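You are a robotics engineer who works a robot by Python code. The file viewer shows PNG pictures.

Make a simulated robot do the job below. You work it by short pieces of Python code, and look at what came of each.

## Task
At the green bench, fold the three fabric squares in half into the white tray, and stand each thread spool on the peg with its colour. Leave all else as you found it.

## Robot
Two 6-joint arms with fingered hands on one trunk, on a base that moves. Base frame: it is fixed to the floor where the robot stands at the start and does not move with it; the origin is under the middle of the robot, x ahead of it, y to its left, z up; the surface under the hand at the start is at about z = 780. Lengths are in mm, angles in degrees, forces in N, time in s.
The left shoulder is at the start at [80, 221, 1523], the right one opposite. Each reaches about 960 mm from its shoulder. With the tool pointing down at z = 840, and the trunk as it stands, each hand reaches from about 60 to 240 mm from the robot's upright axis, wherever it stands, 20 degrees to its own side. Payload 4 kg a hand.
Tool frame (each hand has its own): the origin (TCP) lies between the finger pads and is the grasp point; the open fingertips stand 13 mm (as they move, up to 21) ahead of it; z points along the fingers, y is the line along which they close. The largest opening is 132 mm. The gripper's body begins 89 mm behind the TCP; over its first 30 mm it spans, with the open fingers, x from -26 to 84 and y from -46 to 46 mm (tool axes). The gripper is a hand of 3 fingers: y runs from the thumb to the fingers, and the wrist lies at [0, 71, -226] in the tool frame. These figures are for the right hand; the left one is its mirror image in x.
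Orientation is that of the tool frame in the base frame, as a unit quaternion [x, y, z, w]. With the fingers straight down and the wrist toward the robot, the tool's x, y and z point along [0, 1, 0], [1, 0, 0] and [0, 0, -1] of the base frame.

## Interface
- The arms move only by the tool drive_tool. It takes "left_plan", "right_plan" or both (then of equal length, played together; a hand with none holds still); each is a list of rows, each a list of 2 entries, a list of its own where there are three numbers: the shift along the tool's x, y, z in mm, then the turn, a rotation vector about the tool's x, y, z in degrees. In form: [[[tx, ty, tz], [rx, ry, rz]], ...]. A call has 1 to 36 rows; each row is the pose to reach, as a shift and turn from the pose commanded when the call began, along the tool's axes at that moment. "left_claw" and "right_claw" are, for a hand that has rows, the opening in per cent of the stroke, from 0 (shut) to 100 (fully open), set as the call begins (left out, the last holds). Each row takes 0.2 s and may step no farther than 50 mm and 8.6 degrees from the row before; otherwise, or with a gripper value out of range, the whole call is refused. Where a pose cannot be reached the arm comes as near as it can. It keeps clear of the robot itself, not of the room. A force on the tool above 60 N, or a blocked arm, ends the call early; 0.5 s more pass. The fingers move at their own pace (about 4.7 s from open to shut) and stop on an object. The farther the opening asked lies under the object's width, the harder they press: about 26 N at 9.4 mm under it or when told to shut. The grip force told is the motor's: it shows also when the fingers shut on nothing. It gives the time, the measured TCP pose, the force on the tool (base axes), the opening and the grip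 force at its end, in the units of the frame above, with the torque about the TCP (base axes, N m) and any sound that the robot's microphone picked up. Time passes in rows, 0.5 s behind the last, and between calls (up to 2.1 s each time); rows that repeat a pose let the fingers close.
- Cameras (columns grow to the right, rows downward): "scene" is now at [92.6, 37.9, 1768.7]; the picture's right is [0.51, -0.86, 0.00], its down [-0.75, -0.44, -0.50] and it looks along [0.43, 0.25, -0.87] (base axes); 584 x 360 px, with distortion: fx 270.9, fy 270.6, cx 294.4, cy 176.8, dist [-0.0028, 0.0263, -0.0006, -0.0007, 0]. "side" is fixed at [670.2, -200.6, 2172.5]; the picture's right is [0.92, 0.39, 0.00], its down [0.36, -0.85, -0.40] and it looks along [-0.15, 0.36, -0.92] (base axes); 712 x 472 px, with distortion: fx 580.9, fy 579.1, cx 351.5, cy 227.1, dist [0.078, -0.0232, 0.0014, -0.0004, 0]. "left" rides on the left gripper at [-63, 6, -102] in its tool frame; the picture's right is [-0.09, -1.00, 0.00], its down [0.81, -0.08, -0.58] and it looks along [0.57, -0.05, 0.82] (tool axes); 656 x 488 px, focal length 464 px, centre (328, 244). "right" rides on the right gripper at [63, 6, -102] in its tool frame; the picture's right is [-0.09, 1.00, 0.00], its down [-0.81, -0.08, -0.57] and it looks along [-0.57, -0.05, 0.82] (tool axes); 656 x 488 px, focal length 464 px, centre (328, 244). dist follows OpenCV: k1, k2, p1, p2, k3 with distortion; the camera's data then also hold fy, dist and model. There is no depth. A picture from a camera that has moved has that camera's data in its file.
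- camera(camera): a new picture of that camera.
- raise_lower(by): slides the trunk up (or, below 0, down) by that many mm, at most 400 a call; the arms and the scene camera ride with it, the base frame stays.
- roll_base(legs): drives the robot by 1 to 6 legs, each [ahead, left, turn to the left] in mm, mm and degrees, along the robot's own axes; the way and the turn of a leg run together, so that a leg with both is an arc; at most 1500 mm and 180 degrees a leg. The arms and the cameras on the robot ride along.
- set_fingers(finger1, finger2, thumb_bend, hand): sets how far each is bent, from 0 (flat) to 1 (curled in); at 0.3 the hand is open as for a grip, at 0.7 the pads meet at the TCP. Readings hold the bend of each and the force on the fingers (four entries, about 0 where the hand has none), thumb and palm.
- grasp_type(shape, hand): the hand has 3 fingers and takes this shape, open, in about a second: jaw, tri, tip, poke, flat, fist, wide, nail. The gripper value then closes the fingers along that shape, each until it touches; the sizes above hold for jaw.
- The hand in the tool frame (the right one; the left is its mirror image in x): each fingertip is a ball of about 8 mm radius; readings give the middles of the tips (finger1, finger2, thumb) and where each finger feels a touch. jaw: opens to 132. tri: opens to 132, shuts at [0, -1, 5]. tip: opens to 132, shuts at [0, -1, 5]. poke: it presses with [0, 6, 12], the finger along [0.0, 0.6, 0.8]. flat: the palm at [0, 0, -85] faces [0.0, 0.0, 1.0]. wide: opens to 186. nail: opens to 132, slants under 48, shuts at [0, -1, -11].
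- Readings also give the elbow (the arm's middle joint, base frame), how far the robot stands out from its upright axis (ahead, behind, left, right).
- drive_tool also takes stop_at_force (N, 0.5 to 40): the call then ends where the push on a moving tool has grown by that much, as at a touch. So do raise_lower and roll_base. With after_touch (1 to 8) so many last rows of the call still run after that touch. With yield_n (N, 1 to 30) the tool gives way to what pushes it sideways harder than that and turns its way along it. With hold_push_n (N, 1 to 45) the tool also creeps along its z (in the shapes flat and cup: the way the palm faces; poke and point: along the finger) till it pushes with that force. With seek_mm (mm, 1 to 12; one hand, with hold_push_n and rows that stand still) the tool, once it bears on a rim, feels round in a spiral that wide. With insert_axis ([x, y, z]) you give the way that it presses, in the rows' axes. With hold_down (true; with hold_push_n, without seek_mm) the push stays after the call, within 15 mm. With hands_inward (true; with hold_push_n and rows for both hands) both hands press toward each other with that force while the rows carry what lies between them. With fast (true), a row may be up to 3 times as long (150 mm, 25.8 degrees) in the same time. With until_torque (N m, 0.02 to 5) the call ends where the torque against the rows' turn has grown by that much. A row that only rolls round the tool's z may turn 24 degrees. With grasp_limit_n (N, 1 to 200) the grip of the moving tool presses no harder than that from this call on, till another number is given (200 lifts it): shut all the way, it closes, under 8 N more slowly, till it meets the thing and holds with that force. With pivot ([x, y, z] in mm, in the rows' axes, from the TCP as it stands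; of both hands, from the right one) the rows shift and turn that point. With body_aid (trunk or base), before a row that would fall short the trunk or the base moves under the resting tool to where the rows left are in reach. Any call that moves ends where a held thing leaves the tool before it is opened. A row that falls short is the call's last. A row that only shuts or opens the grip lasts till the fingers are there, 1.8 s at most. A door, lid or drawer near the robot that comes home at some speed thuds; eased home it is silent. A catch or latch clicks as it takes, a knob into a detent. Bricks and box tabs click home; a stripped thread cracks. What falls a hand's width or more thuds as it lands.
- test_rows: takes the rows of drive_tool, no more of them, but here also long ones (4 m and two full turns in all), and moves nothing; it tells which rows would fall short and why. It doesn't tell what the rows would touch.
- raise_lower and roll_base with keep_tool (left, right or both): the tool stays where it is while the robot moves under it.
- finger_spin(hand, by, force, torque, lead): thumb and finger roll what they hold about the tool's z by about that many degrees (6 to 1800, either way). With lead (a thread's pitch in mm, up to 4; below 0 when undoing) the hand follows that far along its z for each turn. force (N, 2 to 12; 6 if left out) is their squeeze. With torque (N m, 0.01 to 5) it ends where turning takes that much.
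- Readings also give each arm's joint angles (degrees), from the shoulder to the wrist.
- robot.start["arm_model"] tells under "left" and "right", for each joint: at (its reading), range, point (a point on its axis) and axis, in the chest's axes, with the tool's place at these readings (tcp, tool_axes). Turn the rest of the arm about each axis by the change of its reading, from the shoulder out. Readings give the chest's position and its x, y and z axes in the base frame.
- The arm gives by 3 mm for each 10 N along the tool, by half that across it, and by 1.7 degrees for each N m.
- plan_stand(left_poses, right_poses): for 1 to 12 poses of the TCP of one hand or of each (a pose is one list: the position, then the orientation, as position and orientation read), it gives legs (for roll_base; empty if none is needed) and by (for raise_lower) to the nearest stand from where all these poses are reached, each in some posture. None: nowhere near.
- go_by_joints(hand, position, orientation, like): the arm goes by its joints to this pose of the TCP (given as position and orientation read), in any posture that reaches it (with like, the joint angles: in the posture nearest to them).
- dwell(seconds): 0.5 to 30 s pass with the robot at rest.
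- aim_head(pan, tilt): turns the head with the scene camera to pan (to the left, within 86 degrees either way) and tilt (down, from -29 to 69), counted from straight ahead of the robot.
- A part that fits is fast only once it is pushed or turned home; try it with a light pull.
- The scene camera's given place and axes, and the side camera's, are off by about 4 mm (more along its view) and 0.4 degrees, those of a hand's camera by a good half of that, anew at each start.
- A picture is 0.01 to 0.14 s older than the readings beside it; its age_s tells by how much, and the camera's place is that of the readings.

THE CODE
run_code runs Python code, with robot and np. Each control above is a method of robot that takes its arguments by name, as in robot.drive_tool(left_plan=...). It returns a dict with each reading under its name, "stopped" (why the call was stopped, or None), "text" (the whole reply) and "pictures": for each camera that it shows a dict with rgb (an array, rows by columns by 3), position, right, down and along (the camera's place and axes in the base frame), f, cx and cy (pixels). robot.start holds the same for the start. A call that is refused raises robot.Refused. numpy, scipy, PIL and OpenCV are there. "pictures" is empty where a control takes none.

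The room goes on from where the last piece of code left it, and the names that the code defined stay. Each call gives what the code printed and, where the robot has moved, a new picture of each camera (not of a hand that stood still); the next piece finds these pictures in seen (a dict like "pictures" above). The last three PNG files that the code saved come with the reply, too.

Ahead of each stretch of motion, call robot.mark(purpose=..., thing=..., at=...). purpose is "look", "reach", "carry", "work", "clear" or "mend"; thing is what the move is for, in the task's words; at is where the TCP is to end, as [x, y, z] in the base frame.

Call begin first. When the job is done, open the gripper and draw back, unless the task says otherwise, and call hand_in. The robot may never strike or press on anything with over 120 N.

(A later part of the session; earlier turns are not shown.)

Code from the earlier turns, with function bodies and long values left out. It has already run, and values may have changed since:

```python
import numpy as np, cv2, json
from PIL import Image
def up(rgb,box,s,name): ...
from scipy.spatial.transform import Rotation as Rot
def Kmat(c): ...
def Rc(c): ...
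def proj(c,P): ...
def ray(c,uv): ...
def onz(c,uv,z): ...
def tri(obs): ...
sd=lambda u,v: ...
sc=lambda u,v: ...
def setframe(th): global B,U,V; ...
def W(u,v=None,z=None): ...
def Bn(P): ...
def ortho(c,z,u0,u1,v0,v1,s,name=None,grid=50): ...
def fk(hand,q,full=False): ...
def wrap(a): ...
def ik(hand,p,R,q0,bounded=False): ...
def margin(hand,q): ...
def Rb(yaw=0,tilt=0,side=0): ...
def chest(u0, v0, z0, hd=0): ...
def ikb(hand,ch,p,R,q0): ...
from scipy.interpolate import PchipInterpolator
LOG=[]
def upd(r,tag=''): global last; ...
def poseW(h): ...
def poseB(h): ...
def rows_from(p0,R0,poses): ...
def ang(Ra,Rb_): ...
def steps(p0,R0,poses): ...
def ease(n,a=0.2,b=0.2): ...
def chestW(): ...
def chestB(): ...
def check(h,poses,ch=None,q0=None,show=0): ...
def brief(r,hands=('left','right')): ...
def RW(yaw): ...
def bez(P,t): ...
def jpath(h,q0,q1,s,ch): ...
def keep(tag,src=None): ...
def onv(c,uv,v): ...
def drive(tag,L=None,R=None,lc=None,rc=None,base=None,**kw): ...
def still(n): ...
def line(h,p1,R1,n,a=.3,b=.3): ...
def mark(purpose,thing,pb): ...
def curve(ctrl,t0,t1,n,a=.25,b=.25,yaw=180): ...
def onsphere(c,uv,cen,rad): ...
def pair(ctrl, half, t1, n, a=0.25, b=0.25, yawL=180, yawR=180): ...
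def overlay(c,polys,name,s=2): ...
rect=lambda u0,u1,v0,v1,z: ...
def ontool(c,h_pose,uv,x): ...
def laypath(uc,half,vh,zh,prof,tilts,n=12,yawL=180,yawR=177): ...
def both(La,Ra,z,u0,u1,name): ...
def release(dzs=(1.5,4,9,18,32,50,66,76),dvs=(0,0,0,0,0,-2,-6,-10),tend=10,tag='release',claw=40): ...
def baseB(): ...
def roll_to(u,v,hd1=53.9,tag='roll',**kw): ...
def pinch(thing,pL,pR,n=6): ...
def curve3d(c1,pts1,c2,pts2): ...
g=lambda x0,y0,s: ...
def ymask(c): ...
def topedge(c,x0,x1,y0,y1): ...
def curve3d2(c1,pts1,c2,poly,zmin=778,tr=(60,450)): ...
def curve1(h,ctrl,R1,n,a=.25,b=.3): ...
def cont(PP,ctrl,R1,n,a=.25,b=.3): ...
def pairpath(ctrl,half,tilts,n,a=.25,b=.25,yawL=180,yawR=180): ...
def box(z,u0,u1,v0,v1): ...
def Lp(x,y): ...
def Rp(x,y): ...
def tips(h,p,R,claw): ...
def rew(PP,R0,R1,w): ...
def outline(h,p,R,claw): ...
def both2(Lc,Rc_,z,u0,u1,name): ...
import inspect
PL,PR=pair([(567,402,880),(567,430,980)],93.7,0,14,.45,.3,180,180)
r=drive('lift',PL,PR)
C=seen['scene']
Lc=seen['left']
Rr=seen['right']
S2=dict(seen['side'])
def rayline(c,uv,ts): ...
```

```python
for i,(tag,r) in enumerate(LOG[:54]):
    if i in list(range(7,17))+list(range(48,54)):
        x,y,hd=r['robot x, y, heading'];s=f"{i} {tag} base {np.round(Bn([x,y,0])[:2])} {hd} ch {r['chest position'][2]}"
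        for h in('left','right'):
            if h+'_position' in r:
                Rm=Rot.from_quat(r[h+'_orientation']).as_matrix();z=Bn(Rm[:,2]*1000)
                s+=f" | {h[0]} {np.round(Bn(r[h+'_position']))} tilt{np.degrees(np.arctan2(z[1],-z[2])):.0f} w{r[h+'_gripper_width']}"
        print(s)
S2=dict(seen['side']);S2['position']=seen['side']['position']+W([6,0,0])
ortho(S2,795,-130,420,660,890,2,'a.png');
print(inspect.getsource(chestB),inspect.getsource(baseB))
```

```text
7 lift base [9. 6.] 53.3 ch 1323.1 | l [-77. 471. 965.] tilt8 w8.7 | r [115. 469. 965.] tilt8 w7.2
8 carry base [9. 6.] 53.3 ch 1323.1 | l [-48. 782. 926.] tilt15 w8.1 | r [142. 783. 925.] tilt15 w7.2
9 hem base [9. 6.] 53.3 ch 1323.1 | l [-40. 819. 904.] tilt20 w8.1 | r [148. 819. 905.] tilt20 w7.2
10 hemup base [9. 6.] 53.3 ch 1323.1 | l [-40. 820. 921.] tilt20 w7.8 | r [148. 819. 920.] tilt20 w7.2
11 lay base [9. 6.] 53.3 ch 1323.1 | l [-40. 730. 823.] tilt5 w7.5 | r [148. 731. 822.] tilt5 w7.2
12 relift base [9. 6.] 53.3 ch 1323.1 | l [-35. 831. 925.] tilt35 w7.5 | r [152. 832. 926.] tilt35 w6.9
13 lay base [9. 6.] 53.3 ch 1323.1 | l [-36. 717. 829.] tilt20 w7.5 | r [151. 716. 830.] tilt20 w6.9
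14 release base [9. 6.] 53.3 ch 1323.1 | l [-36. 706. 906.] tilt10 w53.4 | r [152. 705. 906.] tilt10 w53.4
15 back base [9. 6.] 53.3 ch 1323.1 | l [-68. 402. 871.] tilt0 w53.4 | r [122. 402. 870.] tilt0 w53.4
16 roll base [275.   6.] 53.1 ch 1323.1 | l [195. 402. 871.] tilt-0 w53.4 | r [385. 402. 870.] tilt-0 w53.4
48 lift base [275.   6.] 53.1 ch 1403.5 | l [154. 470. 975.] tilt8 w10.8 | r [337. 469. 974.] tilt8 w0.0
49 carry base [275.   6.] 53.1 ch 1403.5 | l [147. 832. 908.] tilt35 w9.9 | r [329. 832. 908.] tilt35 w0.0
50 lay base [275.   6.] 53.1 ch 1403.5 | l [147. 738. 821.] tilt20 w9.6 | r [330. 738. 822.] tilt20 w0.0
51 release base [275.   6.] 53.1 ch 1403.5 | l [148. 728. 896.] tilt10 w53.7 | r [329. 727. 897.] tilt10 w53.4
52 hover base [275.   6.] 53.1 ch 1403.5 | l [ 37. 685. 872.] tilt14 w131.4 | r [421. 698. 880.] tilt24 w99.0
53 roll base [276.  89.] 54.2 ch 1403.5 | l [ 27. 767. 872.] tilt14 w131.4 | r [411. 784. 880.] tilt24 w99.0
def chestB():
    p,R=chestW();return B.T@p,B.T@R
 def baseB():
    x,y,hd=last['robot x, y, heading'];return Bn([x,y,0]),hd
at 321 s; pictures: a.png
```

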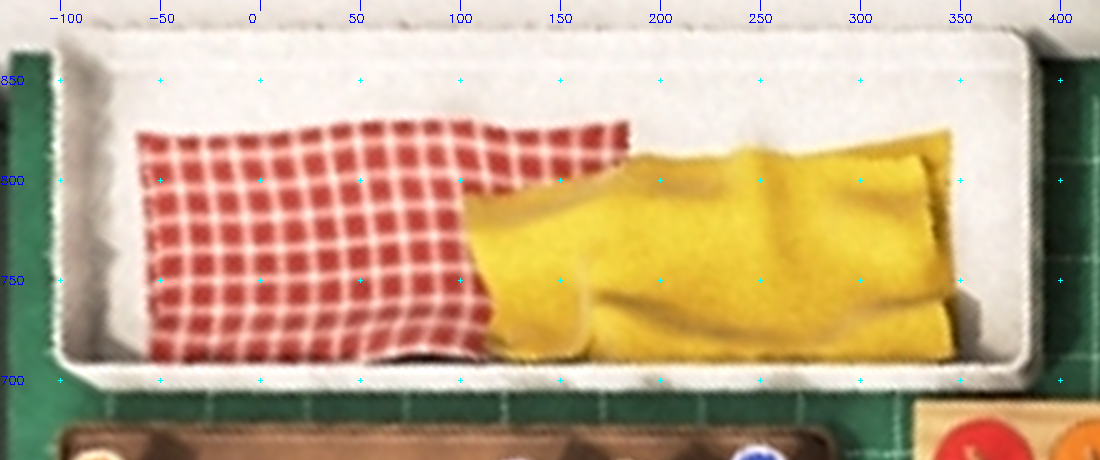

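```python
mark('carry','purple fabric square',(142,824,897))
r=roll_to(48,6);brief(r);print(baseB())
if not r['stopped']:
    PL,PR=pairpath([(48,640,985),(48,815,985),(48,824,897)],93.6,[(.55,12),(.8,21),(1,27)],19,.15,.4,yawL=182,yawR=179)
    print(check('left',PL)[:2],check('right',PR)[:2])
    print([(int(p[1]),int(p[2])) for p,_ in PL])
```

```text
stopped: None t 324.5 base [42.9, -27.5, 53.8] chest z 1403.5
left [-41.1 431.9 977. ] z [  -0.   -1. -100.] yaw 179.8 F [ 0.6 -0.2  0.1] w 8.1 grip 26.2 q [-24.7, -4.8, 0.0, 132.1, -15.5, -90.2, -160.7]
right [146.1 431.8 976.7] z [   0.   -1. -100.] yaw 179.6 F [-0.4  0.1 -0.3] w 10.8 grip 26.2 q [-25.5, -4.6, 0.0, 131.8, -16.4, -90.4, -159.9]
(array([50.9,  3.1,  0. ]), 53.8)
(np.float64(8.4), np.float64(0.0)) (np.float64(8.7), np.float64(0.0))
[(441, 977), (459, 978), (486, 978), (514, 979), (542, 980), (570, 980), (598, 980), (626, 979), (654, 977), (682, 975), (710, 971), (737, 966), (763, 958), (786, 948), (803, 936), (814, 924), (820, 912), (823, 902), (824, 897)]
at 325 s; pictures: scene, right, left, side
```

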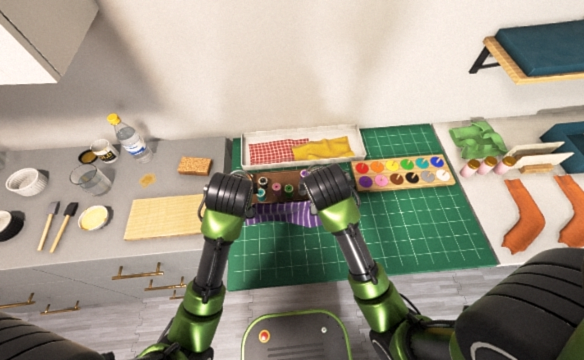

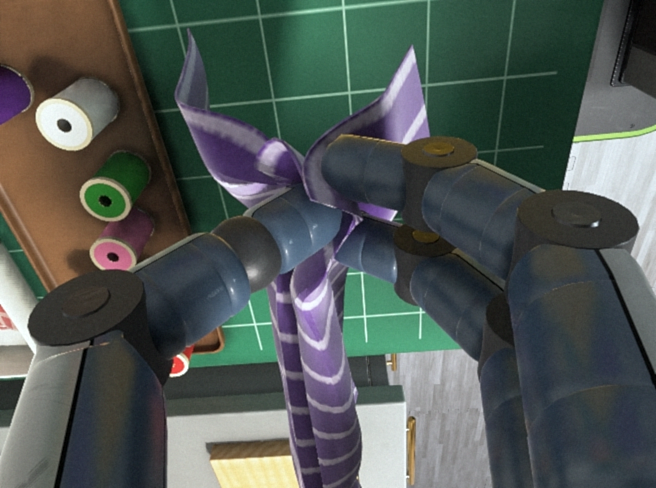

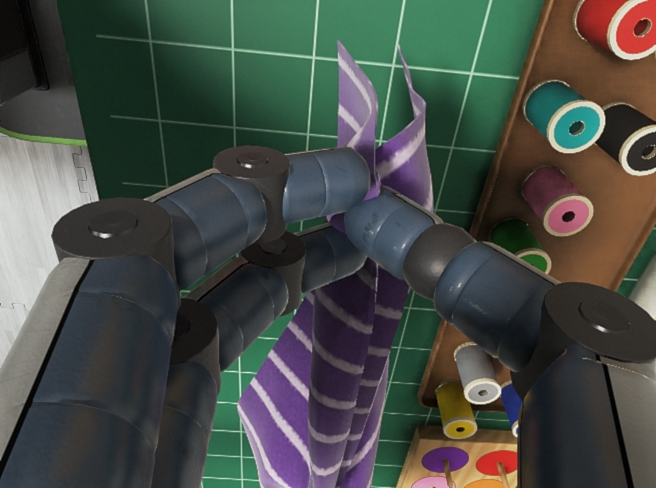

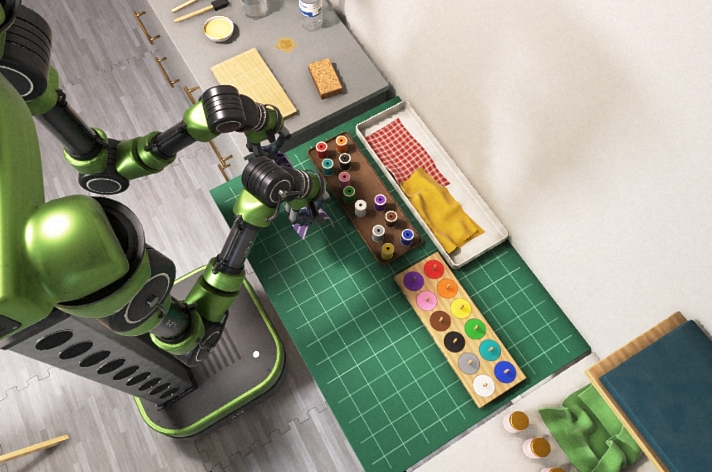

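```python
keep('74')
up(seen['side']['rgb'],(250,130,350,250),8,'a.png')
S2=dict(seen['side']);S2['position']=seen['side']['position']+W([6,0,0])
for nm,o in(('near R',[(S2,(303,239)),(seen['right'],(412,45))]),('far R',[(S2,(330,221)),(seen['right'],(189,31))])):
    P,e=tri(o);print(nm,Bn(P),e)
```

```text
near R [170.7 400.5 913.7] [array([0.5, 0.3]), array([2.1, 3.4])]
far R [191.9 459.1 982.4] [array([-1.3,  1.8]), array([-21.8,  13.2])]
at 325 s; pictures: a.png
```

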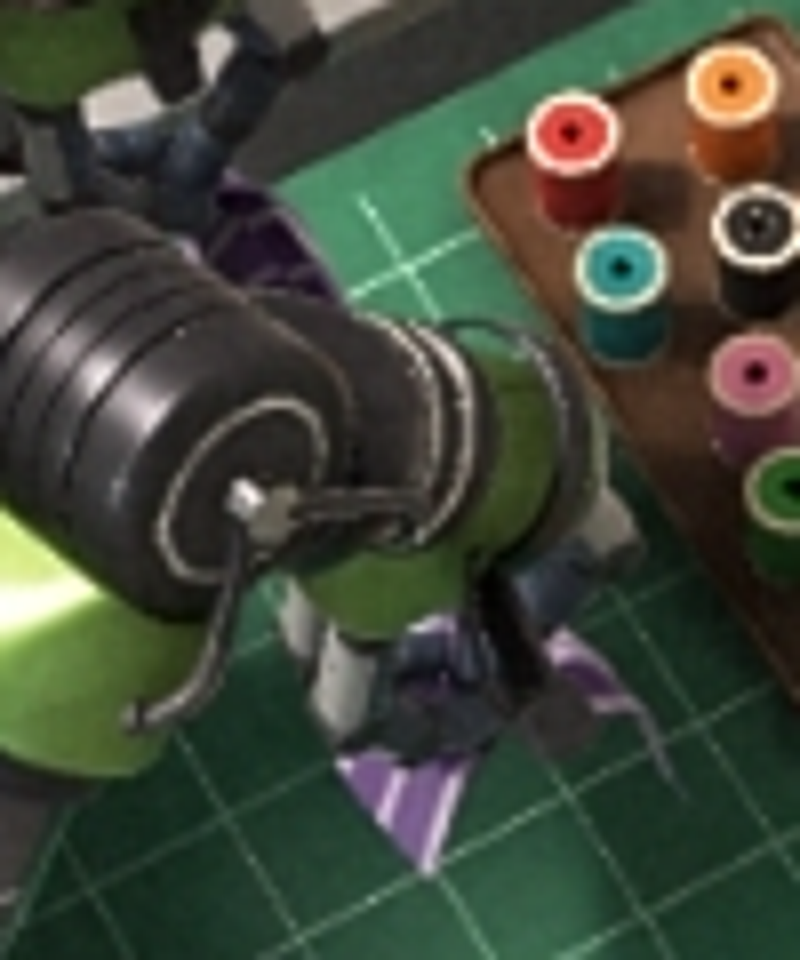

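```python
for nm,o in(('near R',[(S2,(303.5,239.3)),(seen['right'],(412,45))]),('far R',[(S2,(336,229.6)),(seen['right'],(189,31))])):
    P,e=tri(o);print(nm,Bn(P),e)
up(seen['scene']['rgb'],(200,170,360,240),7,'a.png')
C=seen['scene']
for nm,c,uv in(('L near',seen['left'],(339,41)),('L far',seen['left'],(400,46))):
    d=Bn(ray(c,uv))[0];o=Bn(c['position'])
    for t in(160,180,200,220,240): print(nm,np.round(o+d*t),np.round(proj(C,W(o+d*t))[0],1),np.round(proj(S2,W(o+d*t))[0],1))
```

```text
near R [171.2 400.8 913.5] [array([0.2, 0.1]), array([1. , 1.6])]
far R [179.  482.4 887.1] [array([-0.2,  0.3]), array([-1.8,  1.2])]
L near [-74. 432. 923.] [238.6 219.2] [265.8 153.5]
L near [-70. 433. 903.] [241.1 221.5] [267.8 158.6]
L near [-66. 433. 884.] [243.5 223.8] [269.8 163.5]
L near [-62. 434. 864.] [245.8 225.9] [271.8 168.3]
L near [-59. 435. 844.] [248.  227.9] [273.7 173. ]
L far [-75. 451. 924.] [238.4 212.9] [272.4 149.5]
L far [-71. 454. 905.] [240.9 214.6] [275.2 154.1]
L far [-67. 457. 886.] [243.2 216.2] [277.9 158.6]
L far [-63. 460. 866.] [245.5 217.7] [280.6 163. ]
L far [-60. 463. 847.] [247.6 219.2] [283.2 167.2]
at 325 s; pictures: a.png
```

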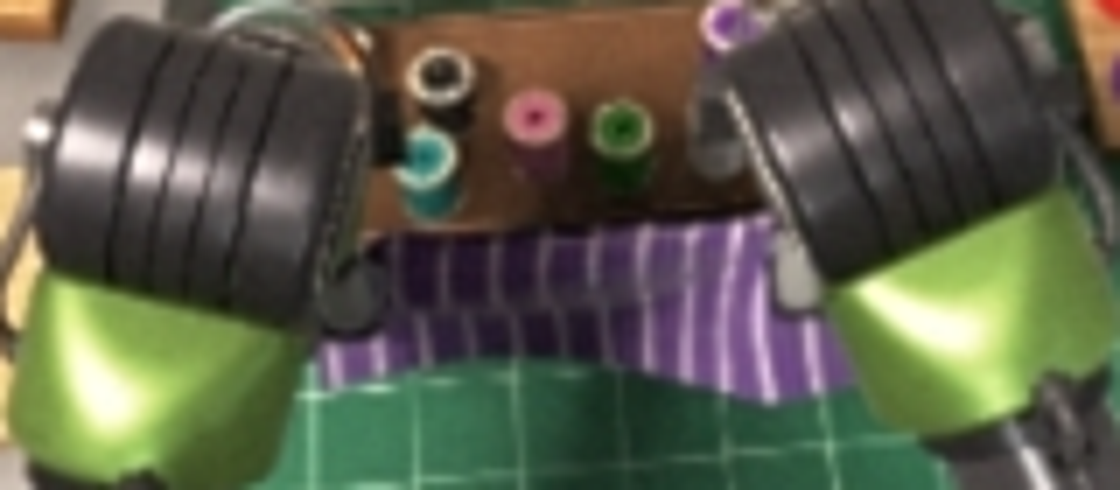

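```python
print([ (j['range']) for j in robot.start['arm_model']['right']['joints']] if 'joints' in robot.start['arm_model']['right'] else robot.start['arm_model']['right'])
ch=chestB();print(ch[0])
for dz in(0,-80,80,-160):
  for tilt in(0,-10,-20,-30):
    out=[]
    for h,uu,yw in(('left',-43,182),('right',144,179)):
        PP=line(h,(uu,705,900),Rb(yw,tilt),8)
        m,e,qs=check(h,PP,ch=(ch[0]+[0,0,dz],ch[1]));out.append((m,e,np.round(qs[-1])))
    print(dz,tilt,out[1],out[0][:2])
```

```text
{'at': [-24.86, 43.04, 0.0, 35.54, 17.31, -114.81, 26.94], 'range': [[-107.0, 107.0], [-66.0, 124.0], [0.0, 0.0], [2.0, 147.0], [-164.0, 164.0], [-115.0, 115.0], [-172.0, 172.0]], 'point': [[75.9, -224.3, 103.5], [76.2, -224.1, -0.1], [146.0, -191.6, -82.1], [334.2, -104.3, -247.4], [424.8, -62.2, -306.0], [631.8, 33.7, -351.3], [586.9, 33.8, -405.1]], 'axis': [[0.0025, 0.0021, -1.0], [0.4204, -0.9073, -0.0009], [0.0, 0.0, 0.0], [0.4204, -0.9073, -0.0009], [0.8899, 0.4125, -0.195], [0.3486, -0.8904, -0.2927], [-0.6405, 0.0017, -0.7679]], 'slides': [False, False, False, False, False, False, False], 'tcp': [561.7, 34.3, -577.2], 'tool_axes': [[-0.0008, 1.0, 0.0028], [1.0, 0.0008, 0.0029], [0.0029, 0.0028, -1.0]]}
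[  54.1    8.9 1403.5]
0 0 (np.float64(8.2), np.float64(0.0), array([ -14.,   30.,    0.,   70.,  -11.,  -62., -164.])) (np.float64(7.8), np.float64(0.0))
0 -10 (np.float64(6.8), np.float64(0.0), array([ -13.,   38.,    0.,   59.,   -8.,  -68., -165.])) (np.float64(6.6), np.float64(0.0))
0 -20 (np.float64(5.8), np.float64(0.0), array([ -12.,   48.,    0.,   41.,   -5.,  -70., -166.])) (np.float64(5.7), np.float64(0.0))
0 -30 (np.float64(5.3), np.float64(10.7), array([ -11.,   62.,    0.,   12.,   -3.,  -63., -167.])) (np.float64(5.0), np.float64(9.3))
-80 0 (np.float64(5.9), np.float64(0.0), array([ -14.,   33.,    0.,   80.,  -10.,  -74., -166.])) (np.float64(5.5), np.float64(0.0))
-80 -10 (np.float64(5.2), np.float64(0.0), array([ -13.,   40.,    0.,   69.,   -7.,  -80., -167.])) (np.float64(4.9), np.float64(0.0))
-80 -20 (np.float64(4.7), np.float64(0.0), array([ -12.,   48.,    0.,   55.,   -5.,  -83., -167.])) (np.float64(4.5), np.float64(0.0))
-80 -30 (np.float64(4.3), np.float64(0.0), array([ -11.,   60.,    0.,   30.,   -3.,  -81., -168.])) (np.float64(4.2), np.float64(0.0))
80 0 (np.float64(11.1), np.float64(0.0), array([ -14.,   31.,    0.,   56.,  -13.,  -49., -160.])) (np.float64(10.5), np.float64(0.0))
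80 -10 (np.float64(8.9), np.float64(0.0), array([ -13.,   40.,    0.,   41.,   -9.,  -53., -163.])) (np.float64(8.6), np.float64(0.0))
80 -20 (np.float64(7.5), np.float64(7.9), array([ -12.,   56.,    0.,   12.,   -7.,  -47., -163.])) (np.float64(7.2), np.float64(6.6))
80 -30 (np.float64(6.4), np.float64(33.0), array([ -11.,   56.,    0.,   12.,   -4.,  -52., -166.])) (np.float64(6.2), np.float64(31.8))
-160 0 (np.float64(-3.7), np.float64(0.0), array([ -14.,   38.,    0.,   86.,  -10.,  -84., -168.])) (np.float64(-3.8), np.float64(0.0))
-160 -10 (np.float64(-4.2), np.float64(0.0), array([ -13.,   44.,    0.,   75.,   -7.,  -90., -168.])) (np.float64(-4.3), np.float64(0.0))
-160 -20 (np.float64(-4.7), np.float64(0.0), array([ -12.,   51.,    0.,   62.,   -5.,  -94., -168.])) (np.float64(-4.8), np.float64(0.0))
-160 -30 (np.float64(-5.2), np.float64(0.0), array([ -11.,   60.,    0.,   43.,   -3.,  -94., -168.])) (np.float64(-5.3), np.float64(0.0))
at 325 s; pictures: none, as the robot has not moved
```

```python
mark('carry','purple fabric square',(143,706,930))
PL,PR=pairpath([(49,600,982),(49,700,980),(49,706,930)],93.6,[(.4,-4),(.75,-12),(1,-18)],14,.2,.4,yawL=182,yawR=179)
print(check('left',PL)[:2],check('right',PR)[:2])
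print([(int(p[1]),int(p[2])) for p,_ in PL])
r=drive('carry',PL,PR);brief(r)
```

```text
(np.float64(5.1), np.float64(0.0)) (np.float64(5.4), np.float64(0.0))
[(440, 977), (458, 977), (484, 978), (511, 978), (538, 978), (565, 978), (591, 977), (618, 975), (644, 971), (669, 965), (688, 956), (699, 946), (704, 936), (706, 930)]
stopped: None t 328.1 base [42.6, -27.3, 53.8] chest z 1403.5
left [-46.1 706.6 930.3] z [ -0. -30. -95.] yaw -178.1 F [ 1.7 -1.6  0.6] w 8.1 grip 26.1 q [-11.5, 43.4, 0.0, 55.1, -5.8, -76.7, -166.6]
right [141.2 706.6 930.2] z [  0. -31. -95.] yaw 179.1 F [-0.4  0.2 -0.1] w 10.8 grip 26.1 q [-12.3, 44.0, 0.0, 53.8, -5.4, -76.2, -166.8]
at 328 s; pictures: scene, right, left, side
```

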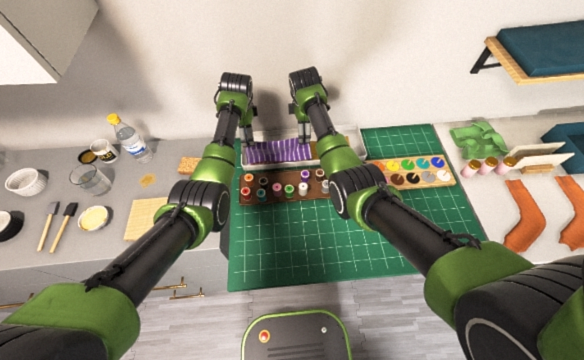

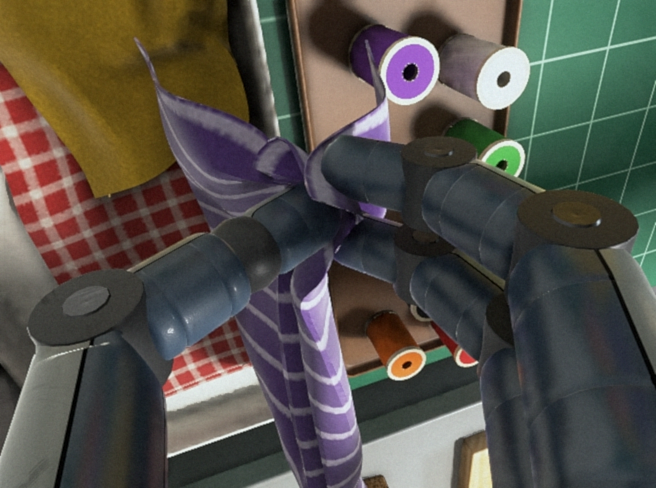

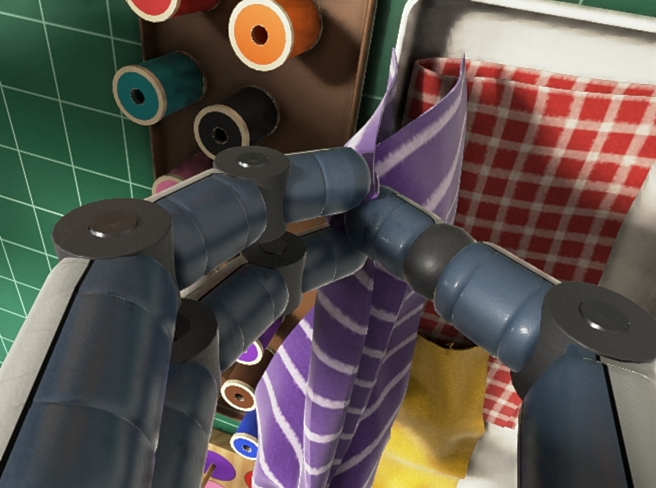

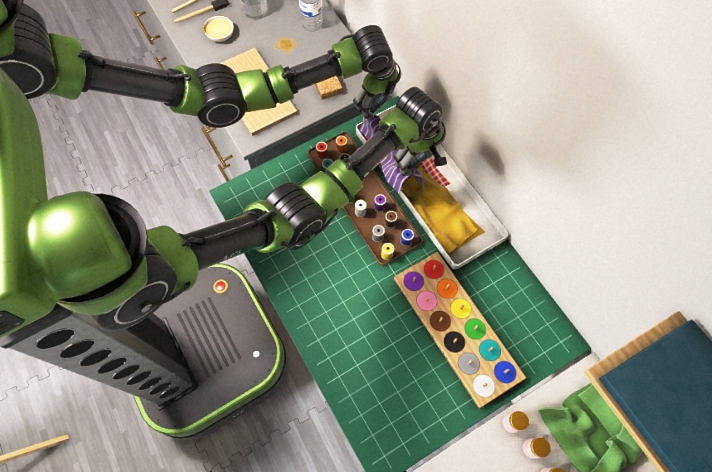

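```python
keep('75')
S2=dict(seen['side']);S2['position']=seen['side']['position']+W([6,0,0])
up(seen['side']['rgb'],(345,105,445,210),9,'a.png')
up(seen['scene']['rgb'],(230,125,340,180),10,'b.png')
for nm,c,uv in(('L near',seen['left'],(394,46)),('L far',seen['left'],(464,51)),('R far',seen['right'],(136,38)),('R near',seen['right'],(366,39))):
    d=Bn(ray(c,uv))[0];o=Bn(c['position'])
    for t in(160,180,200,220): print(nm,np.round(o+d*t),np.round(proj(seen['scene'],W(o+d*t))[0],1),np.round(proj(S2,W(o+d*t))[0],1))
```

```text
L near [-79. 706. 875.] [241.3 153.6] [359.2 114.8]
L near [-76. 703. 856.] [243.2 157.4] [358.8 120.5]
L near [-72. 700. 836.] [245.1 161.1] [358.5 126. ]
L near [-68. 697. 817.] [246.9 164.7] [358.2 131.5]
L far [-82. 727. 873.] [240.9 149.3] [365.6 111.2]
L far [-78. 727. 853.] [242.7 152.6] [366.  116.5]
L far [-75. 727. 834.] [244.5 155.8] [366.4 121.6]
L far [-71. 726. 814.] [246.2 158.8] [366.8 126.6]
R far [182. 743. 871.] [312.8 141.3] [425.8 184.2]
R far [179. 745. 851.] [311.8 144.4] [424.7 186.7]
R far [176. 746. 832.] [310.7 147.4] [423.7 189.1]
R far [173. 747. 812.] [309.7 150.3] [422.7 191.5]
R near [172. 676. 883.] [312.7 154.2] [401.6 191.6]
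R near [168. 669. 865.] [311.6 159. ] [397.8 194.9]
R near [164. 661. 846.] [310.4 163.6] [394.1 198.2]
R near [160. 654. 828.] [309.3 168.1] [390.4 201.4]
at 328 s; pictures: a.png, b.png
```

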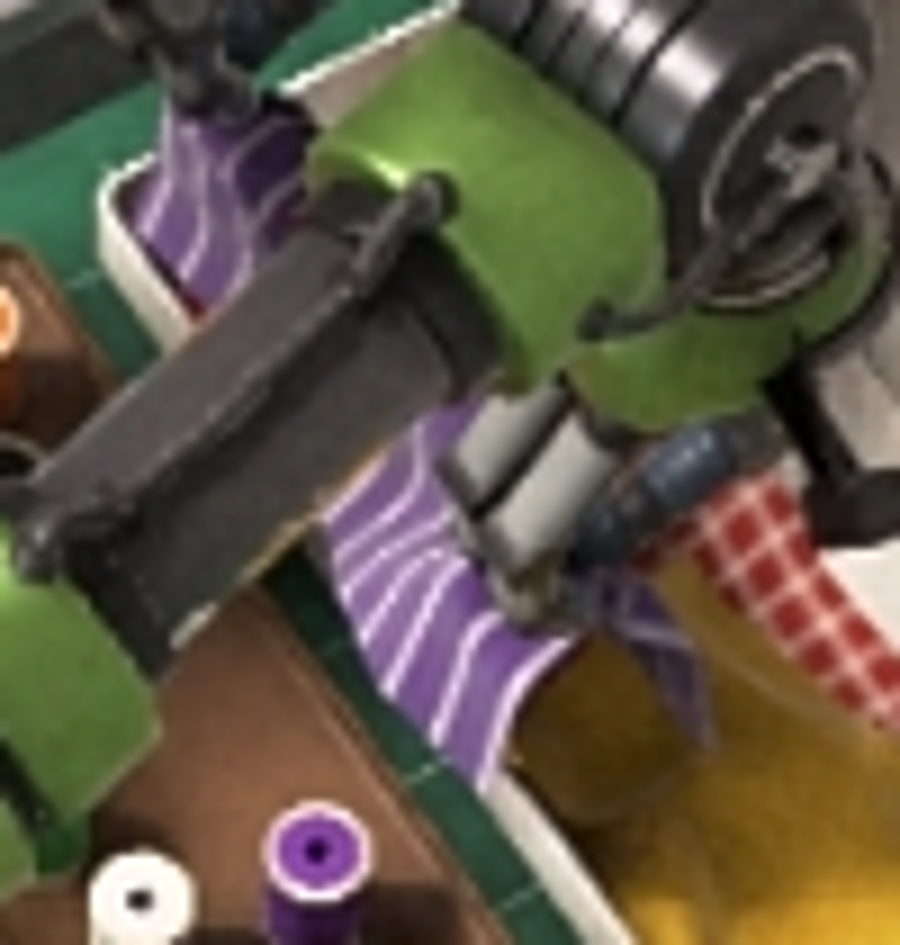

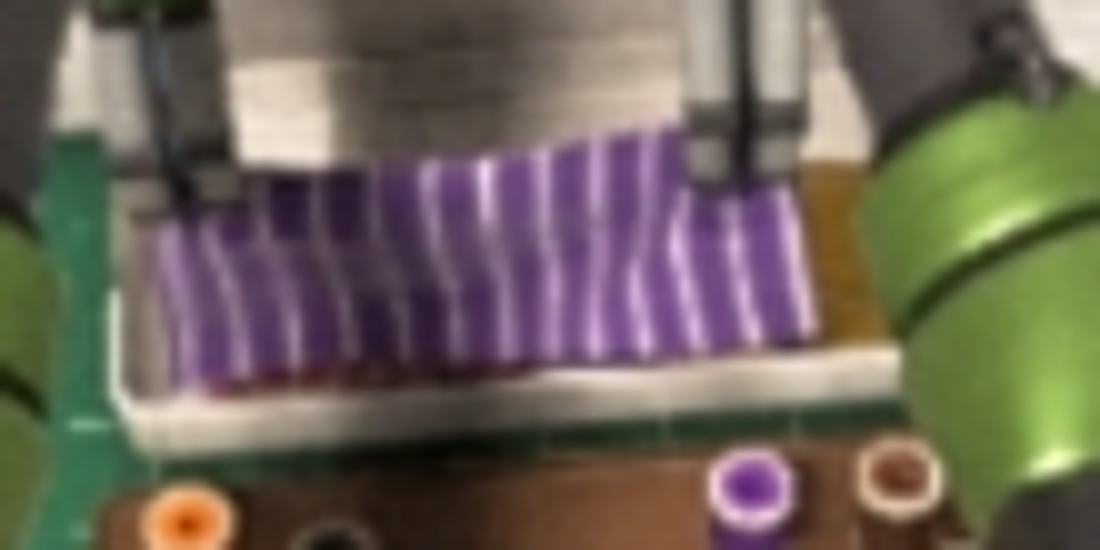

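```python
def spline_path(h,pts,n,a=.25,b=.3):
    # pts: (u,v,z,yaw,tilt) after the present pose
    p0,R0=poseB(h);t0=np.degrees(np.arctan2(R0[1,2],-R0[2,2]))
    K=np.array([[*p0,pts[0][3],t0]]+[list(p) for p in pts],float)
    d=np.r_[0,np.cumsum(np.linalg.norm(np.diff(K[:,:3],axis=0),axis=1))]
    return K,d
def sp_eval(K,s_knots,n,a=.25,b=.3):
    f=PchipInterpolator(s_knots,K);out=[]
    for s in ease(n,a,b):
        x=f(min(s,1)*s_knots[-1]);out.append((x[:3],Rb(x[3],x[4])))
    return out
ptsL=[(-46,701,910,182,-18),(-46,703,896,182,-17.5),(-46,724,894,182,-13),(-46,757,887,182,-3),(-46,788,868,182,8),(-46,808,844,182,17),(-46,817,818,182,22)]
ptsR=[(141,696,914,179,-18),(141,698,902,179,-17.5),(141,722,901,179,-13),(141,757,893,179,-3),(141,788,873,179,8),(141,808,848,179,17),(141,817,820,179,22)]
KL,d=spline_path('left',ptsL,1);KR,_=spline_path('right',ptsR,1)
PL=sp_eval(KL,d,20,.2,.3);PR=sp_eval(KR,d,20,.2,.3)
print(check('left',PL)[:2],check('right',PR)[:2])
print([(int(p[1]),int(p[2])) for p,_ in PR])
print(max(outline('right',p,R,0)[:,1].max() for p,R in PR))
mark('work','purple fabric square',(141,817,820))
r=drive('lay',PL,PR);brief(r)
```

```text
(np.float64(5.4), np.float64(0.0)) (np.float64(5.6), np.float64(0.0))
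[(703, 927), (699, 923), (696, 916), (696, 905), (701, 901), (715, 901), (729, 900), (741, 897), (752, 894), (763, 890), (773, 884), (782, 877), (791, 870), (799, 861), (805, 852), (810, 842), (813, 834), (815, 827), (816, 822), (817, 820)]
842.9834418753986
stopped: None t 332.9 base [42.6, -27.3, 53.8] chest z 1403.5
left [-45.6 817.8 815.5] z [  0.  37. -93.] yaw -177.6 F [-0.7 -0.1 -0.2] w 7.8 grip 26.0 q [-12.2, 42.9, 0.0, 26.9, -55.4, -14.9, -117.7]
right [139.5 817.7 818.8] z [  0.  37. -93.] yaw 178.6 F [-0.2 -0.3  0. ] w 10.8 grip 25.9 q [-13.2, 43.1, 0.0, 27.1, -55.6, -15.1, -118.0]
at 333 s; pictures: scene, right, left, side
```

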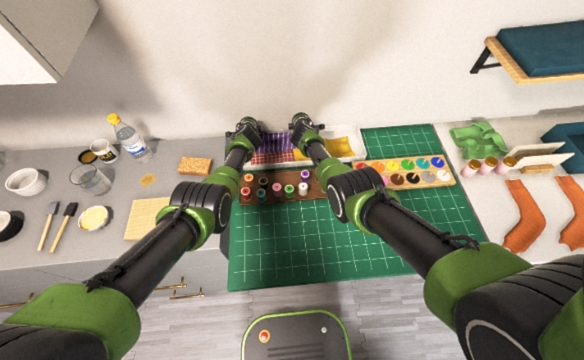

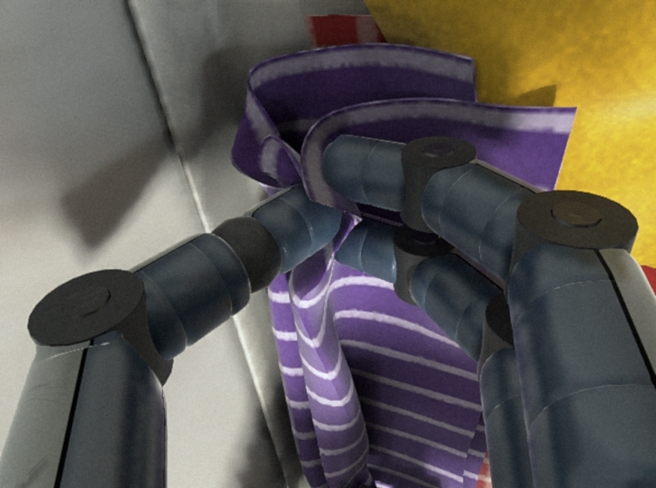

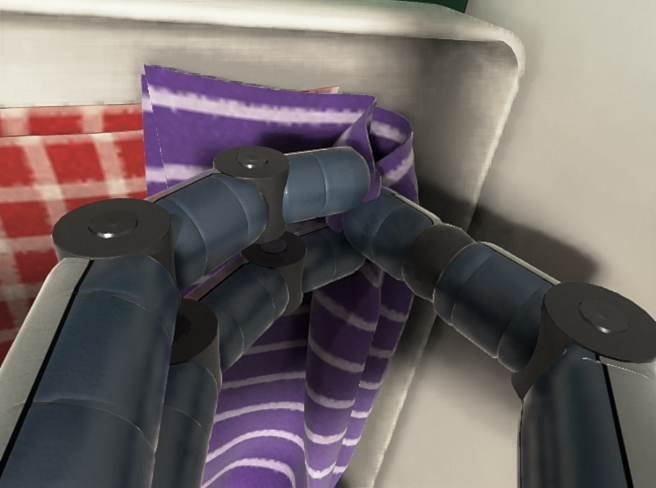

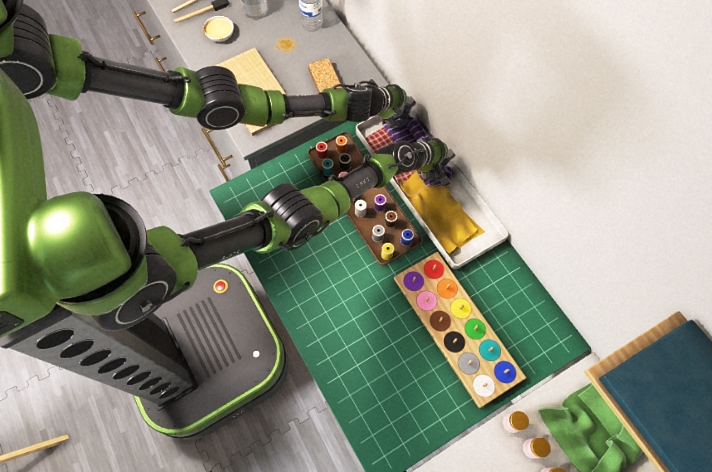

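```python
keep('76')
S2=dict(seen['side']);S2['position']=seen['side']['position']+W([6,0,0])
ortho(S2,797,-110,230,680,880,3,'a.png');ortho(seen['scene'],797,-110,230,680,880,3,'b.png')
for nm,c,uv in(('L top',seen['left'],(145,65)),('L bot',seen['left'],(141,76)),('L mid hem',seen['left'],(147,195)),('L edge end',seen['left'],(376,97)),('L back',seen['left'],(412,122)),('R top',seen['right'],(577,108)),('R bot',seen['right'],(473,57)),('R back',seen['right'],(250,72)),('R back2',seen['right'],(232,160)),('R hem mid',seen['right'],(470,470)),('R hem mid b',seen['right'],(484,450))):
    print(nm,[np.round(Bn(onz(c,uv,z))[0]) for z in(790,800,810)])
both2(seen['left'],seen['right'],795,-110,230,'c.png')
```

```text
L top [array([-76., 778., 790.]), array([-79., 777., 800.]), array([-82., 777., 810.])]
L bot [array([-73., 777., 790.]), array([-77., 776., 800.]), array([-80., 776., 810.])]
L mid hem [array([-42., 775., 790.]), array([-48., 775., 800.]), array([-53., 775., 810.])]
L edge end [array([-69., 839., 790.]), array([-72., 834., 800.]), array([-76., 828., 810.])]
L back [array([-61., 854., 790.]), array([-65., 847., 800.]), array([-69., 840., 810.])]
R top [array([160., 763., 790.]), array([163., 764., 800.]), array([167., 765., 810.])]
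R bot [array([172., 788., 790.]), array([174., 787., 800.]), array([177., 785., 810.])]
R back [array([169., 851., 790.]), array([171., 844., 800.]), array([174., 838., 810.])]
R back2 [array([139., 865., 790.]), array([145., 858., 800.]), array([150., 850., 810.])]
R hem mid [array([ -9., 778., 790.]), array([  9., 778., 800.]), array([ 26., 777., 810.])]
R hem mid b [array([ 10., 773., 790.]), array([ 26., 773., 800.]), array([ 42., 773., 810.])]
at 333 s; pictures: a.png, b.png, c.png
```

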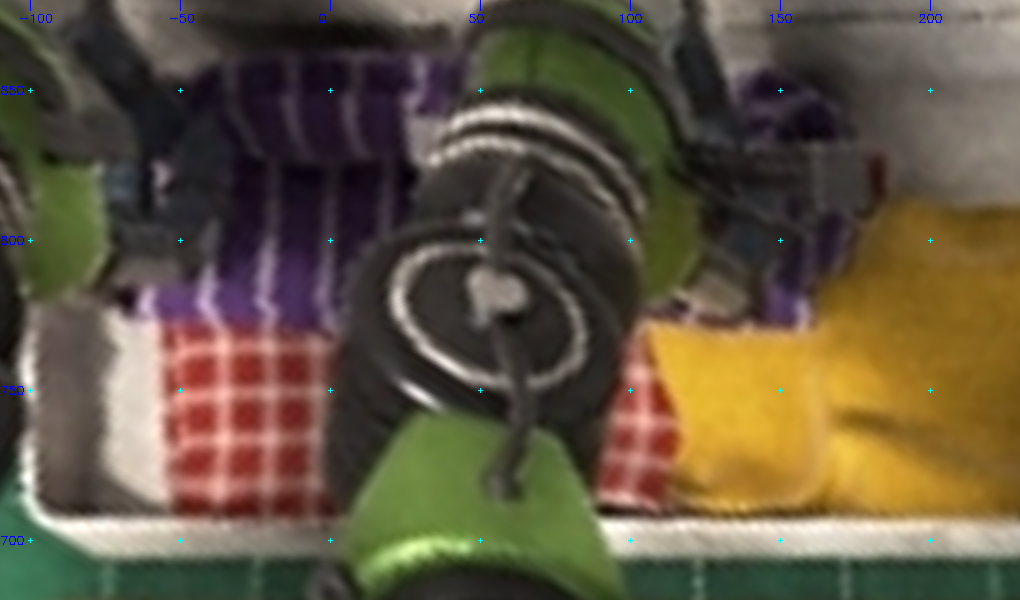

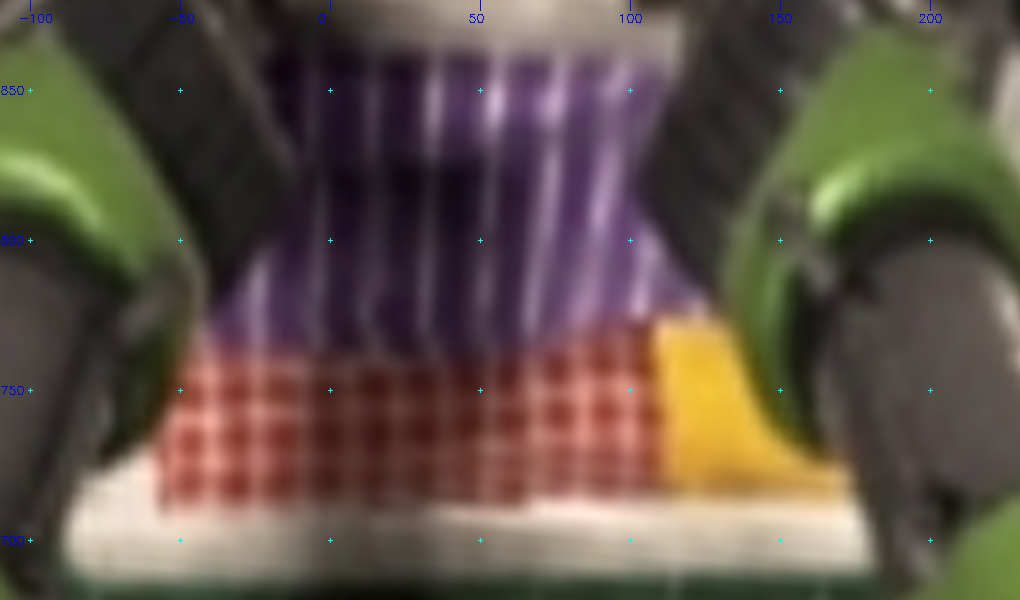

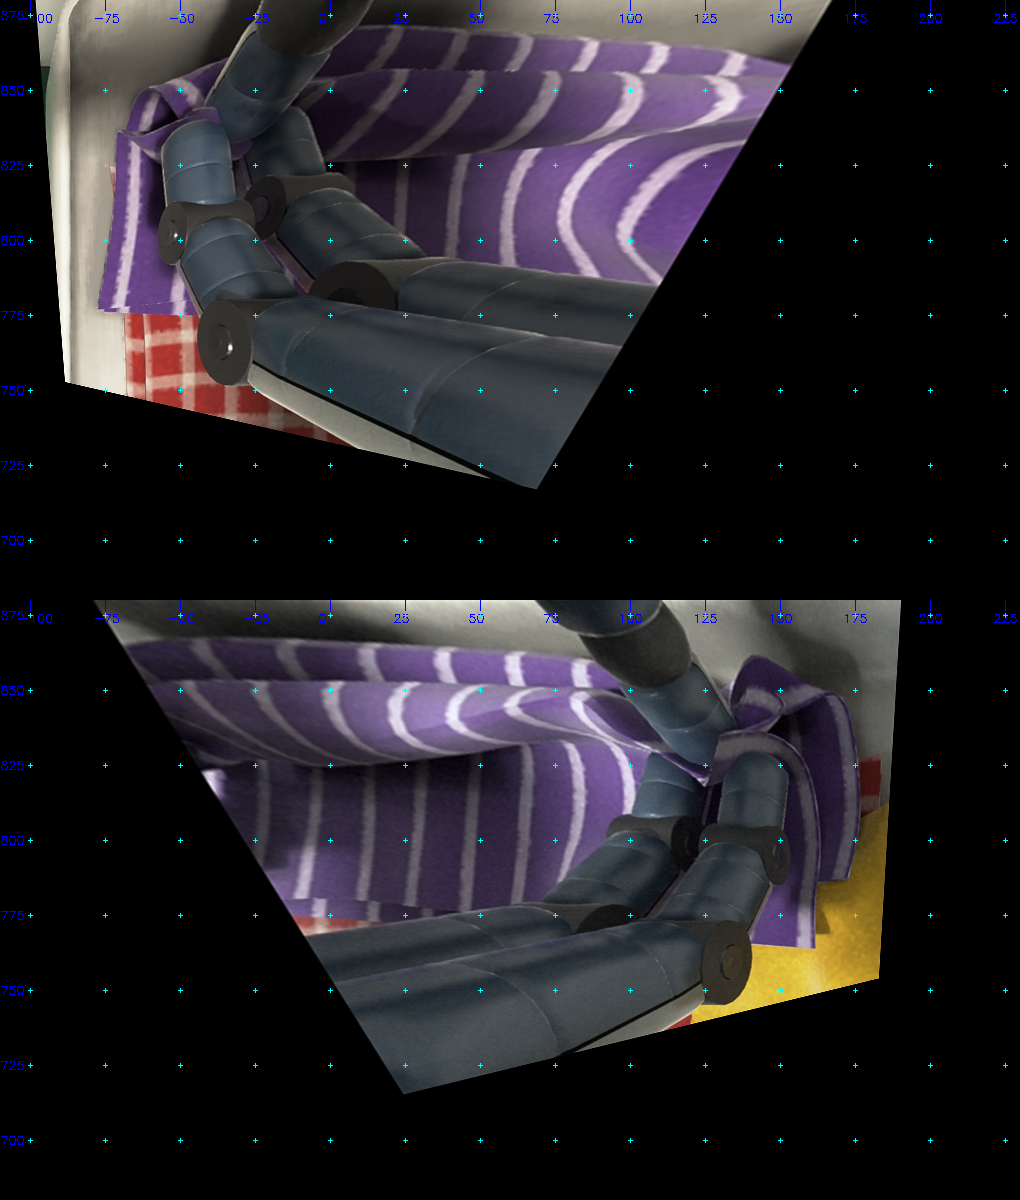

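```python
ptsL=[(-45,812,838,182,16),(-45,790,866,182,4),(-45,760,878,182,-9),(-45,728,874,182,-18)]
ptsR=[(141,812,842,179,16),(141,790,872,179,4),(141,758,884,179,-9),(141,725,880,179,-18)]
KL,d=spline_path('left',ptsL,1);KR,_=spline_path('right',ptsR,1)
PL=sp_eval(KL,d,11,.25,.3);PR=sp_eval(KR,d,11,.25,.3)
print(check('left',PL)[:2],check('right',PR)[:2])
def wallv(p,R):
    t=np.degrees(np.arctan2(R[1,2],-R[2,2]));return p[1]+max(68*np.cos(np.radians(t))-z*np.sin(np.radians(t)) for z in(60,190))
print([(int(p[1]),int(p[2]),int(wallv(p,R))) for p,R in PR])
mark('mend','purple fabric square',(141,725,880))
r=drive('relift',PL,PR);brief(r)
```

```text
(np.float64(7.1), np.float64(0.0)) (np.float64(6.9), np.float64(0.0))
[(817, 823, 859), (814, 833, 860), (810, 846, 860), (802, 859, 858), (792, 870, 854), (779, 877, 849), (765, 883, 854), (750, 883, 854), (738, 883, 852), (729, 881, 850), (725, 880, 848)]
stopped: None t 336.6 base [42.6, -27.3, 53.8] chest z 1403.5
left [-45.1 725.  875.3] z [ -1. -32. -95.] yaw -177.9 F [ 1.8 -1.6  0.5] w 7.8 grip 26.3 q [-11.3, 51.2, 0.0, 31.1, -6.6, -61.2, -165.0]
right [142.5 724.3 881.6] z [  0. -31. -95.] yaw 179.1 F [-0.3  0.5 -0.2] w 10.8 grip 26.0 q [-11.8, 50.4, 0.0, 33.7, -5.8, -62.6, -165.9]
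at 337 s; pictures: scene, right, left, side
```

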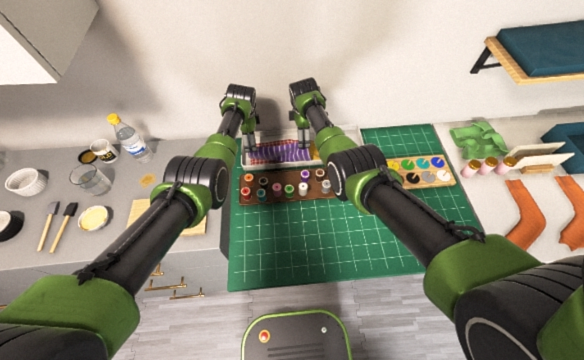

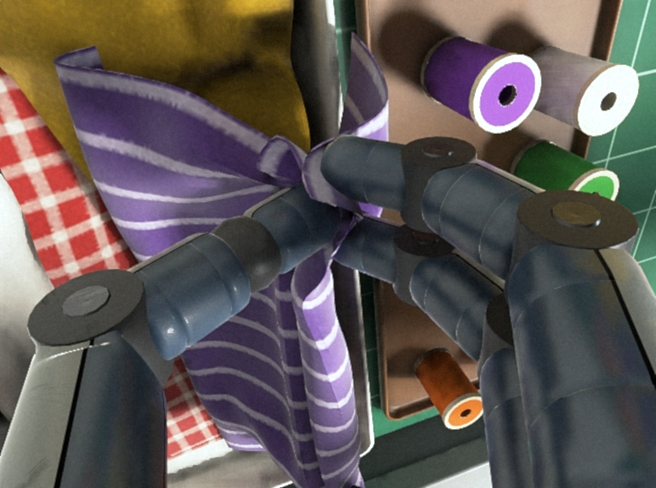

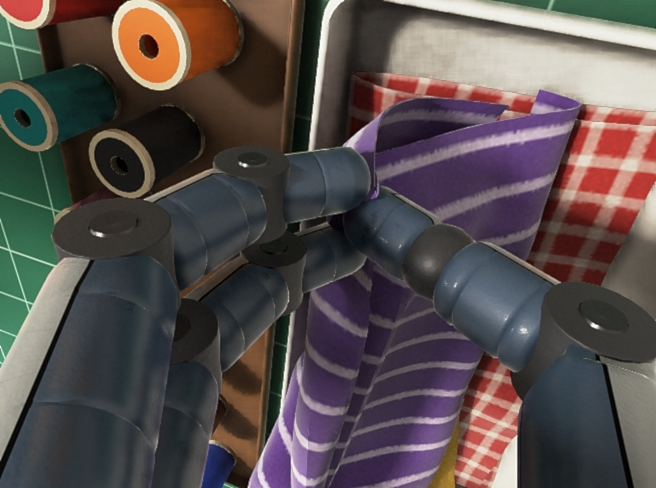

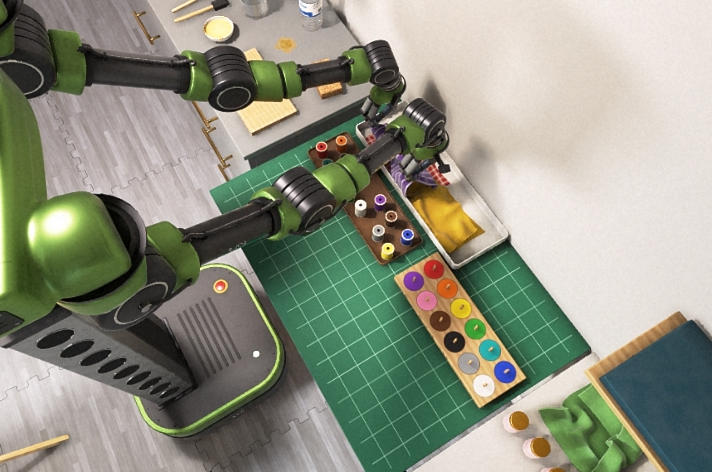

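```python
ptsL=[(-45,716,900,182,-18),(-45,704,912,182,-18),(-45,697,903,182,-18),(-45,698,882,182,-18)]
ptsR=[(141,716,906,179,-18),(141,706,920,179,-18),(141,700,912,179,-18),(141,702,892,179,-18)]
KL,d=spline_path('left',ptsL,1);KR,_=spline_path('right',ptsR,1)
PL=sp_eval(KL,d,10,.25,.35);PR=sp_eval(KR,d,10,.25,.35)
print(check('left',PL)[:2],check('right',PR)[:2])
mark('mend','purple fabric square',(141,702,892))
r=drive('hem',PL,PR);brief(r)
```

```text
(np.float64(5.7), np.float64(0.0)) (np.float64(5.8), np.float64(0.0))
stopped: None t 340.3 base [42.6, -27.3, 53.8] chest z 1403.5
left [-45.2 699.1 882.1] z [  0. -31. -95.] yaw -177.6 F [ 1.7 -1.3  0.8] w 7.8 grip 26.0 q [-11.5, 42.1, 0.0, 49.3, -6.0, -69.8, -165.2]
right [141.7 701.3 891.9] z [  0. -31. -95.] yaw 179.1 F [-0.2  0.4 -0.2] w 10.8 grip 26.2 q [-12.3, 43.1, 0.0, 49.1, -5.6, -70.7, -166.3]
at 340 s; pictures: scene, right, left, side
```

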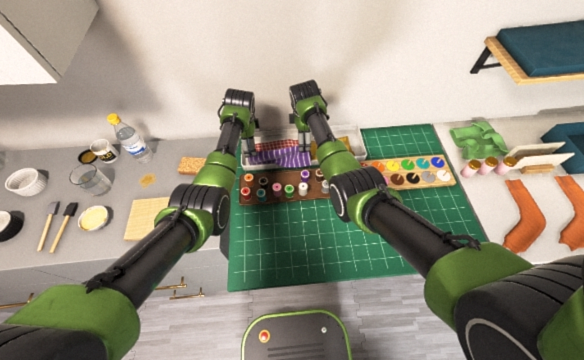

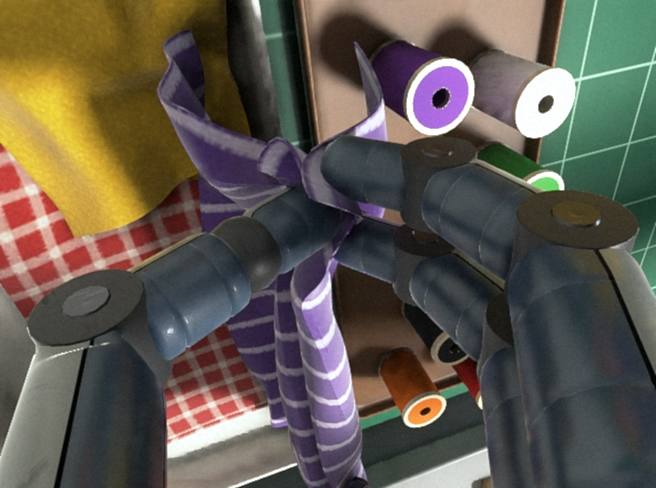

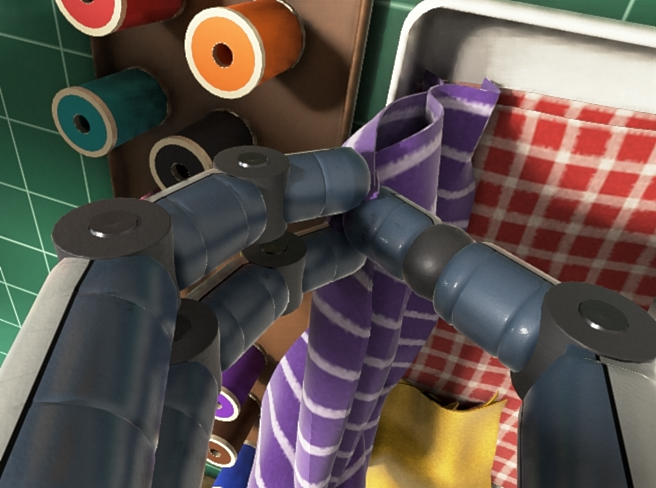

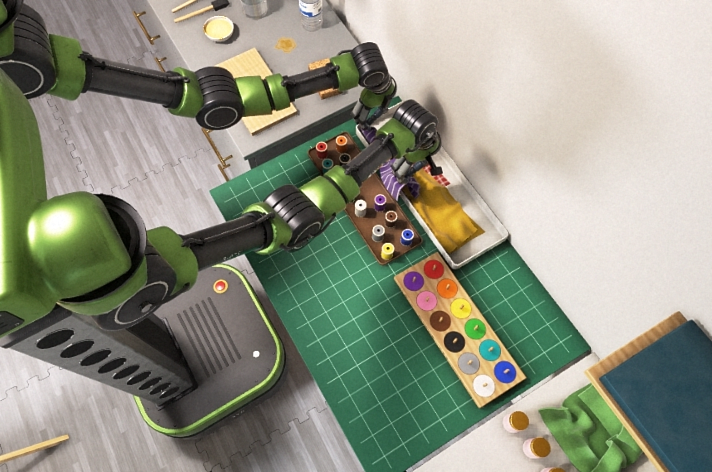

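```python
ptsL=[(-45,724,884,182,-16),(-45,752,877,182,-10),(-45,775,860,182,-4),(-45,788,838,182,-1),(-45,792,818,182,0)]
ptsR=[(141,726,894,179,-16),(141,754,886,179,-10),(141,776,868,179,-4),(141,789,845,179,-1),(141,793,824,179,0)]
KL,d=spline_path('left',ptsL,1);KR,_=spline_path('right',ptsR,1)
PL=sp_eval(KL,d,13,.25,.35);PR=sp_eval(KR,d,13,.25,.35)
print(check('left',PL)[:2],check('right',PR)[:2])
print([(int(p[1]),int(p[2]),int(wallv(p,R))) for p,R in PR])
```

```text
(np.float64(6.3), np.float64(13.6)) (np.float64(6.2), np.float64(13.7))
[(705, 892, 828), (712, 893, 834), (724, 893, 842), (736, 892, 849), (748, 888, 852), (759, 882, 855), (769, 874, 856), (778, 865, 857), (785, 853, 859), (789, 842, 860), (791, 833, 860), (792, 827, 860), (793, 823, 861)]
at 340 s; pictures: none, as the robot has not moved
```

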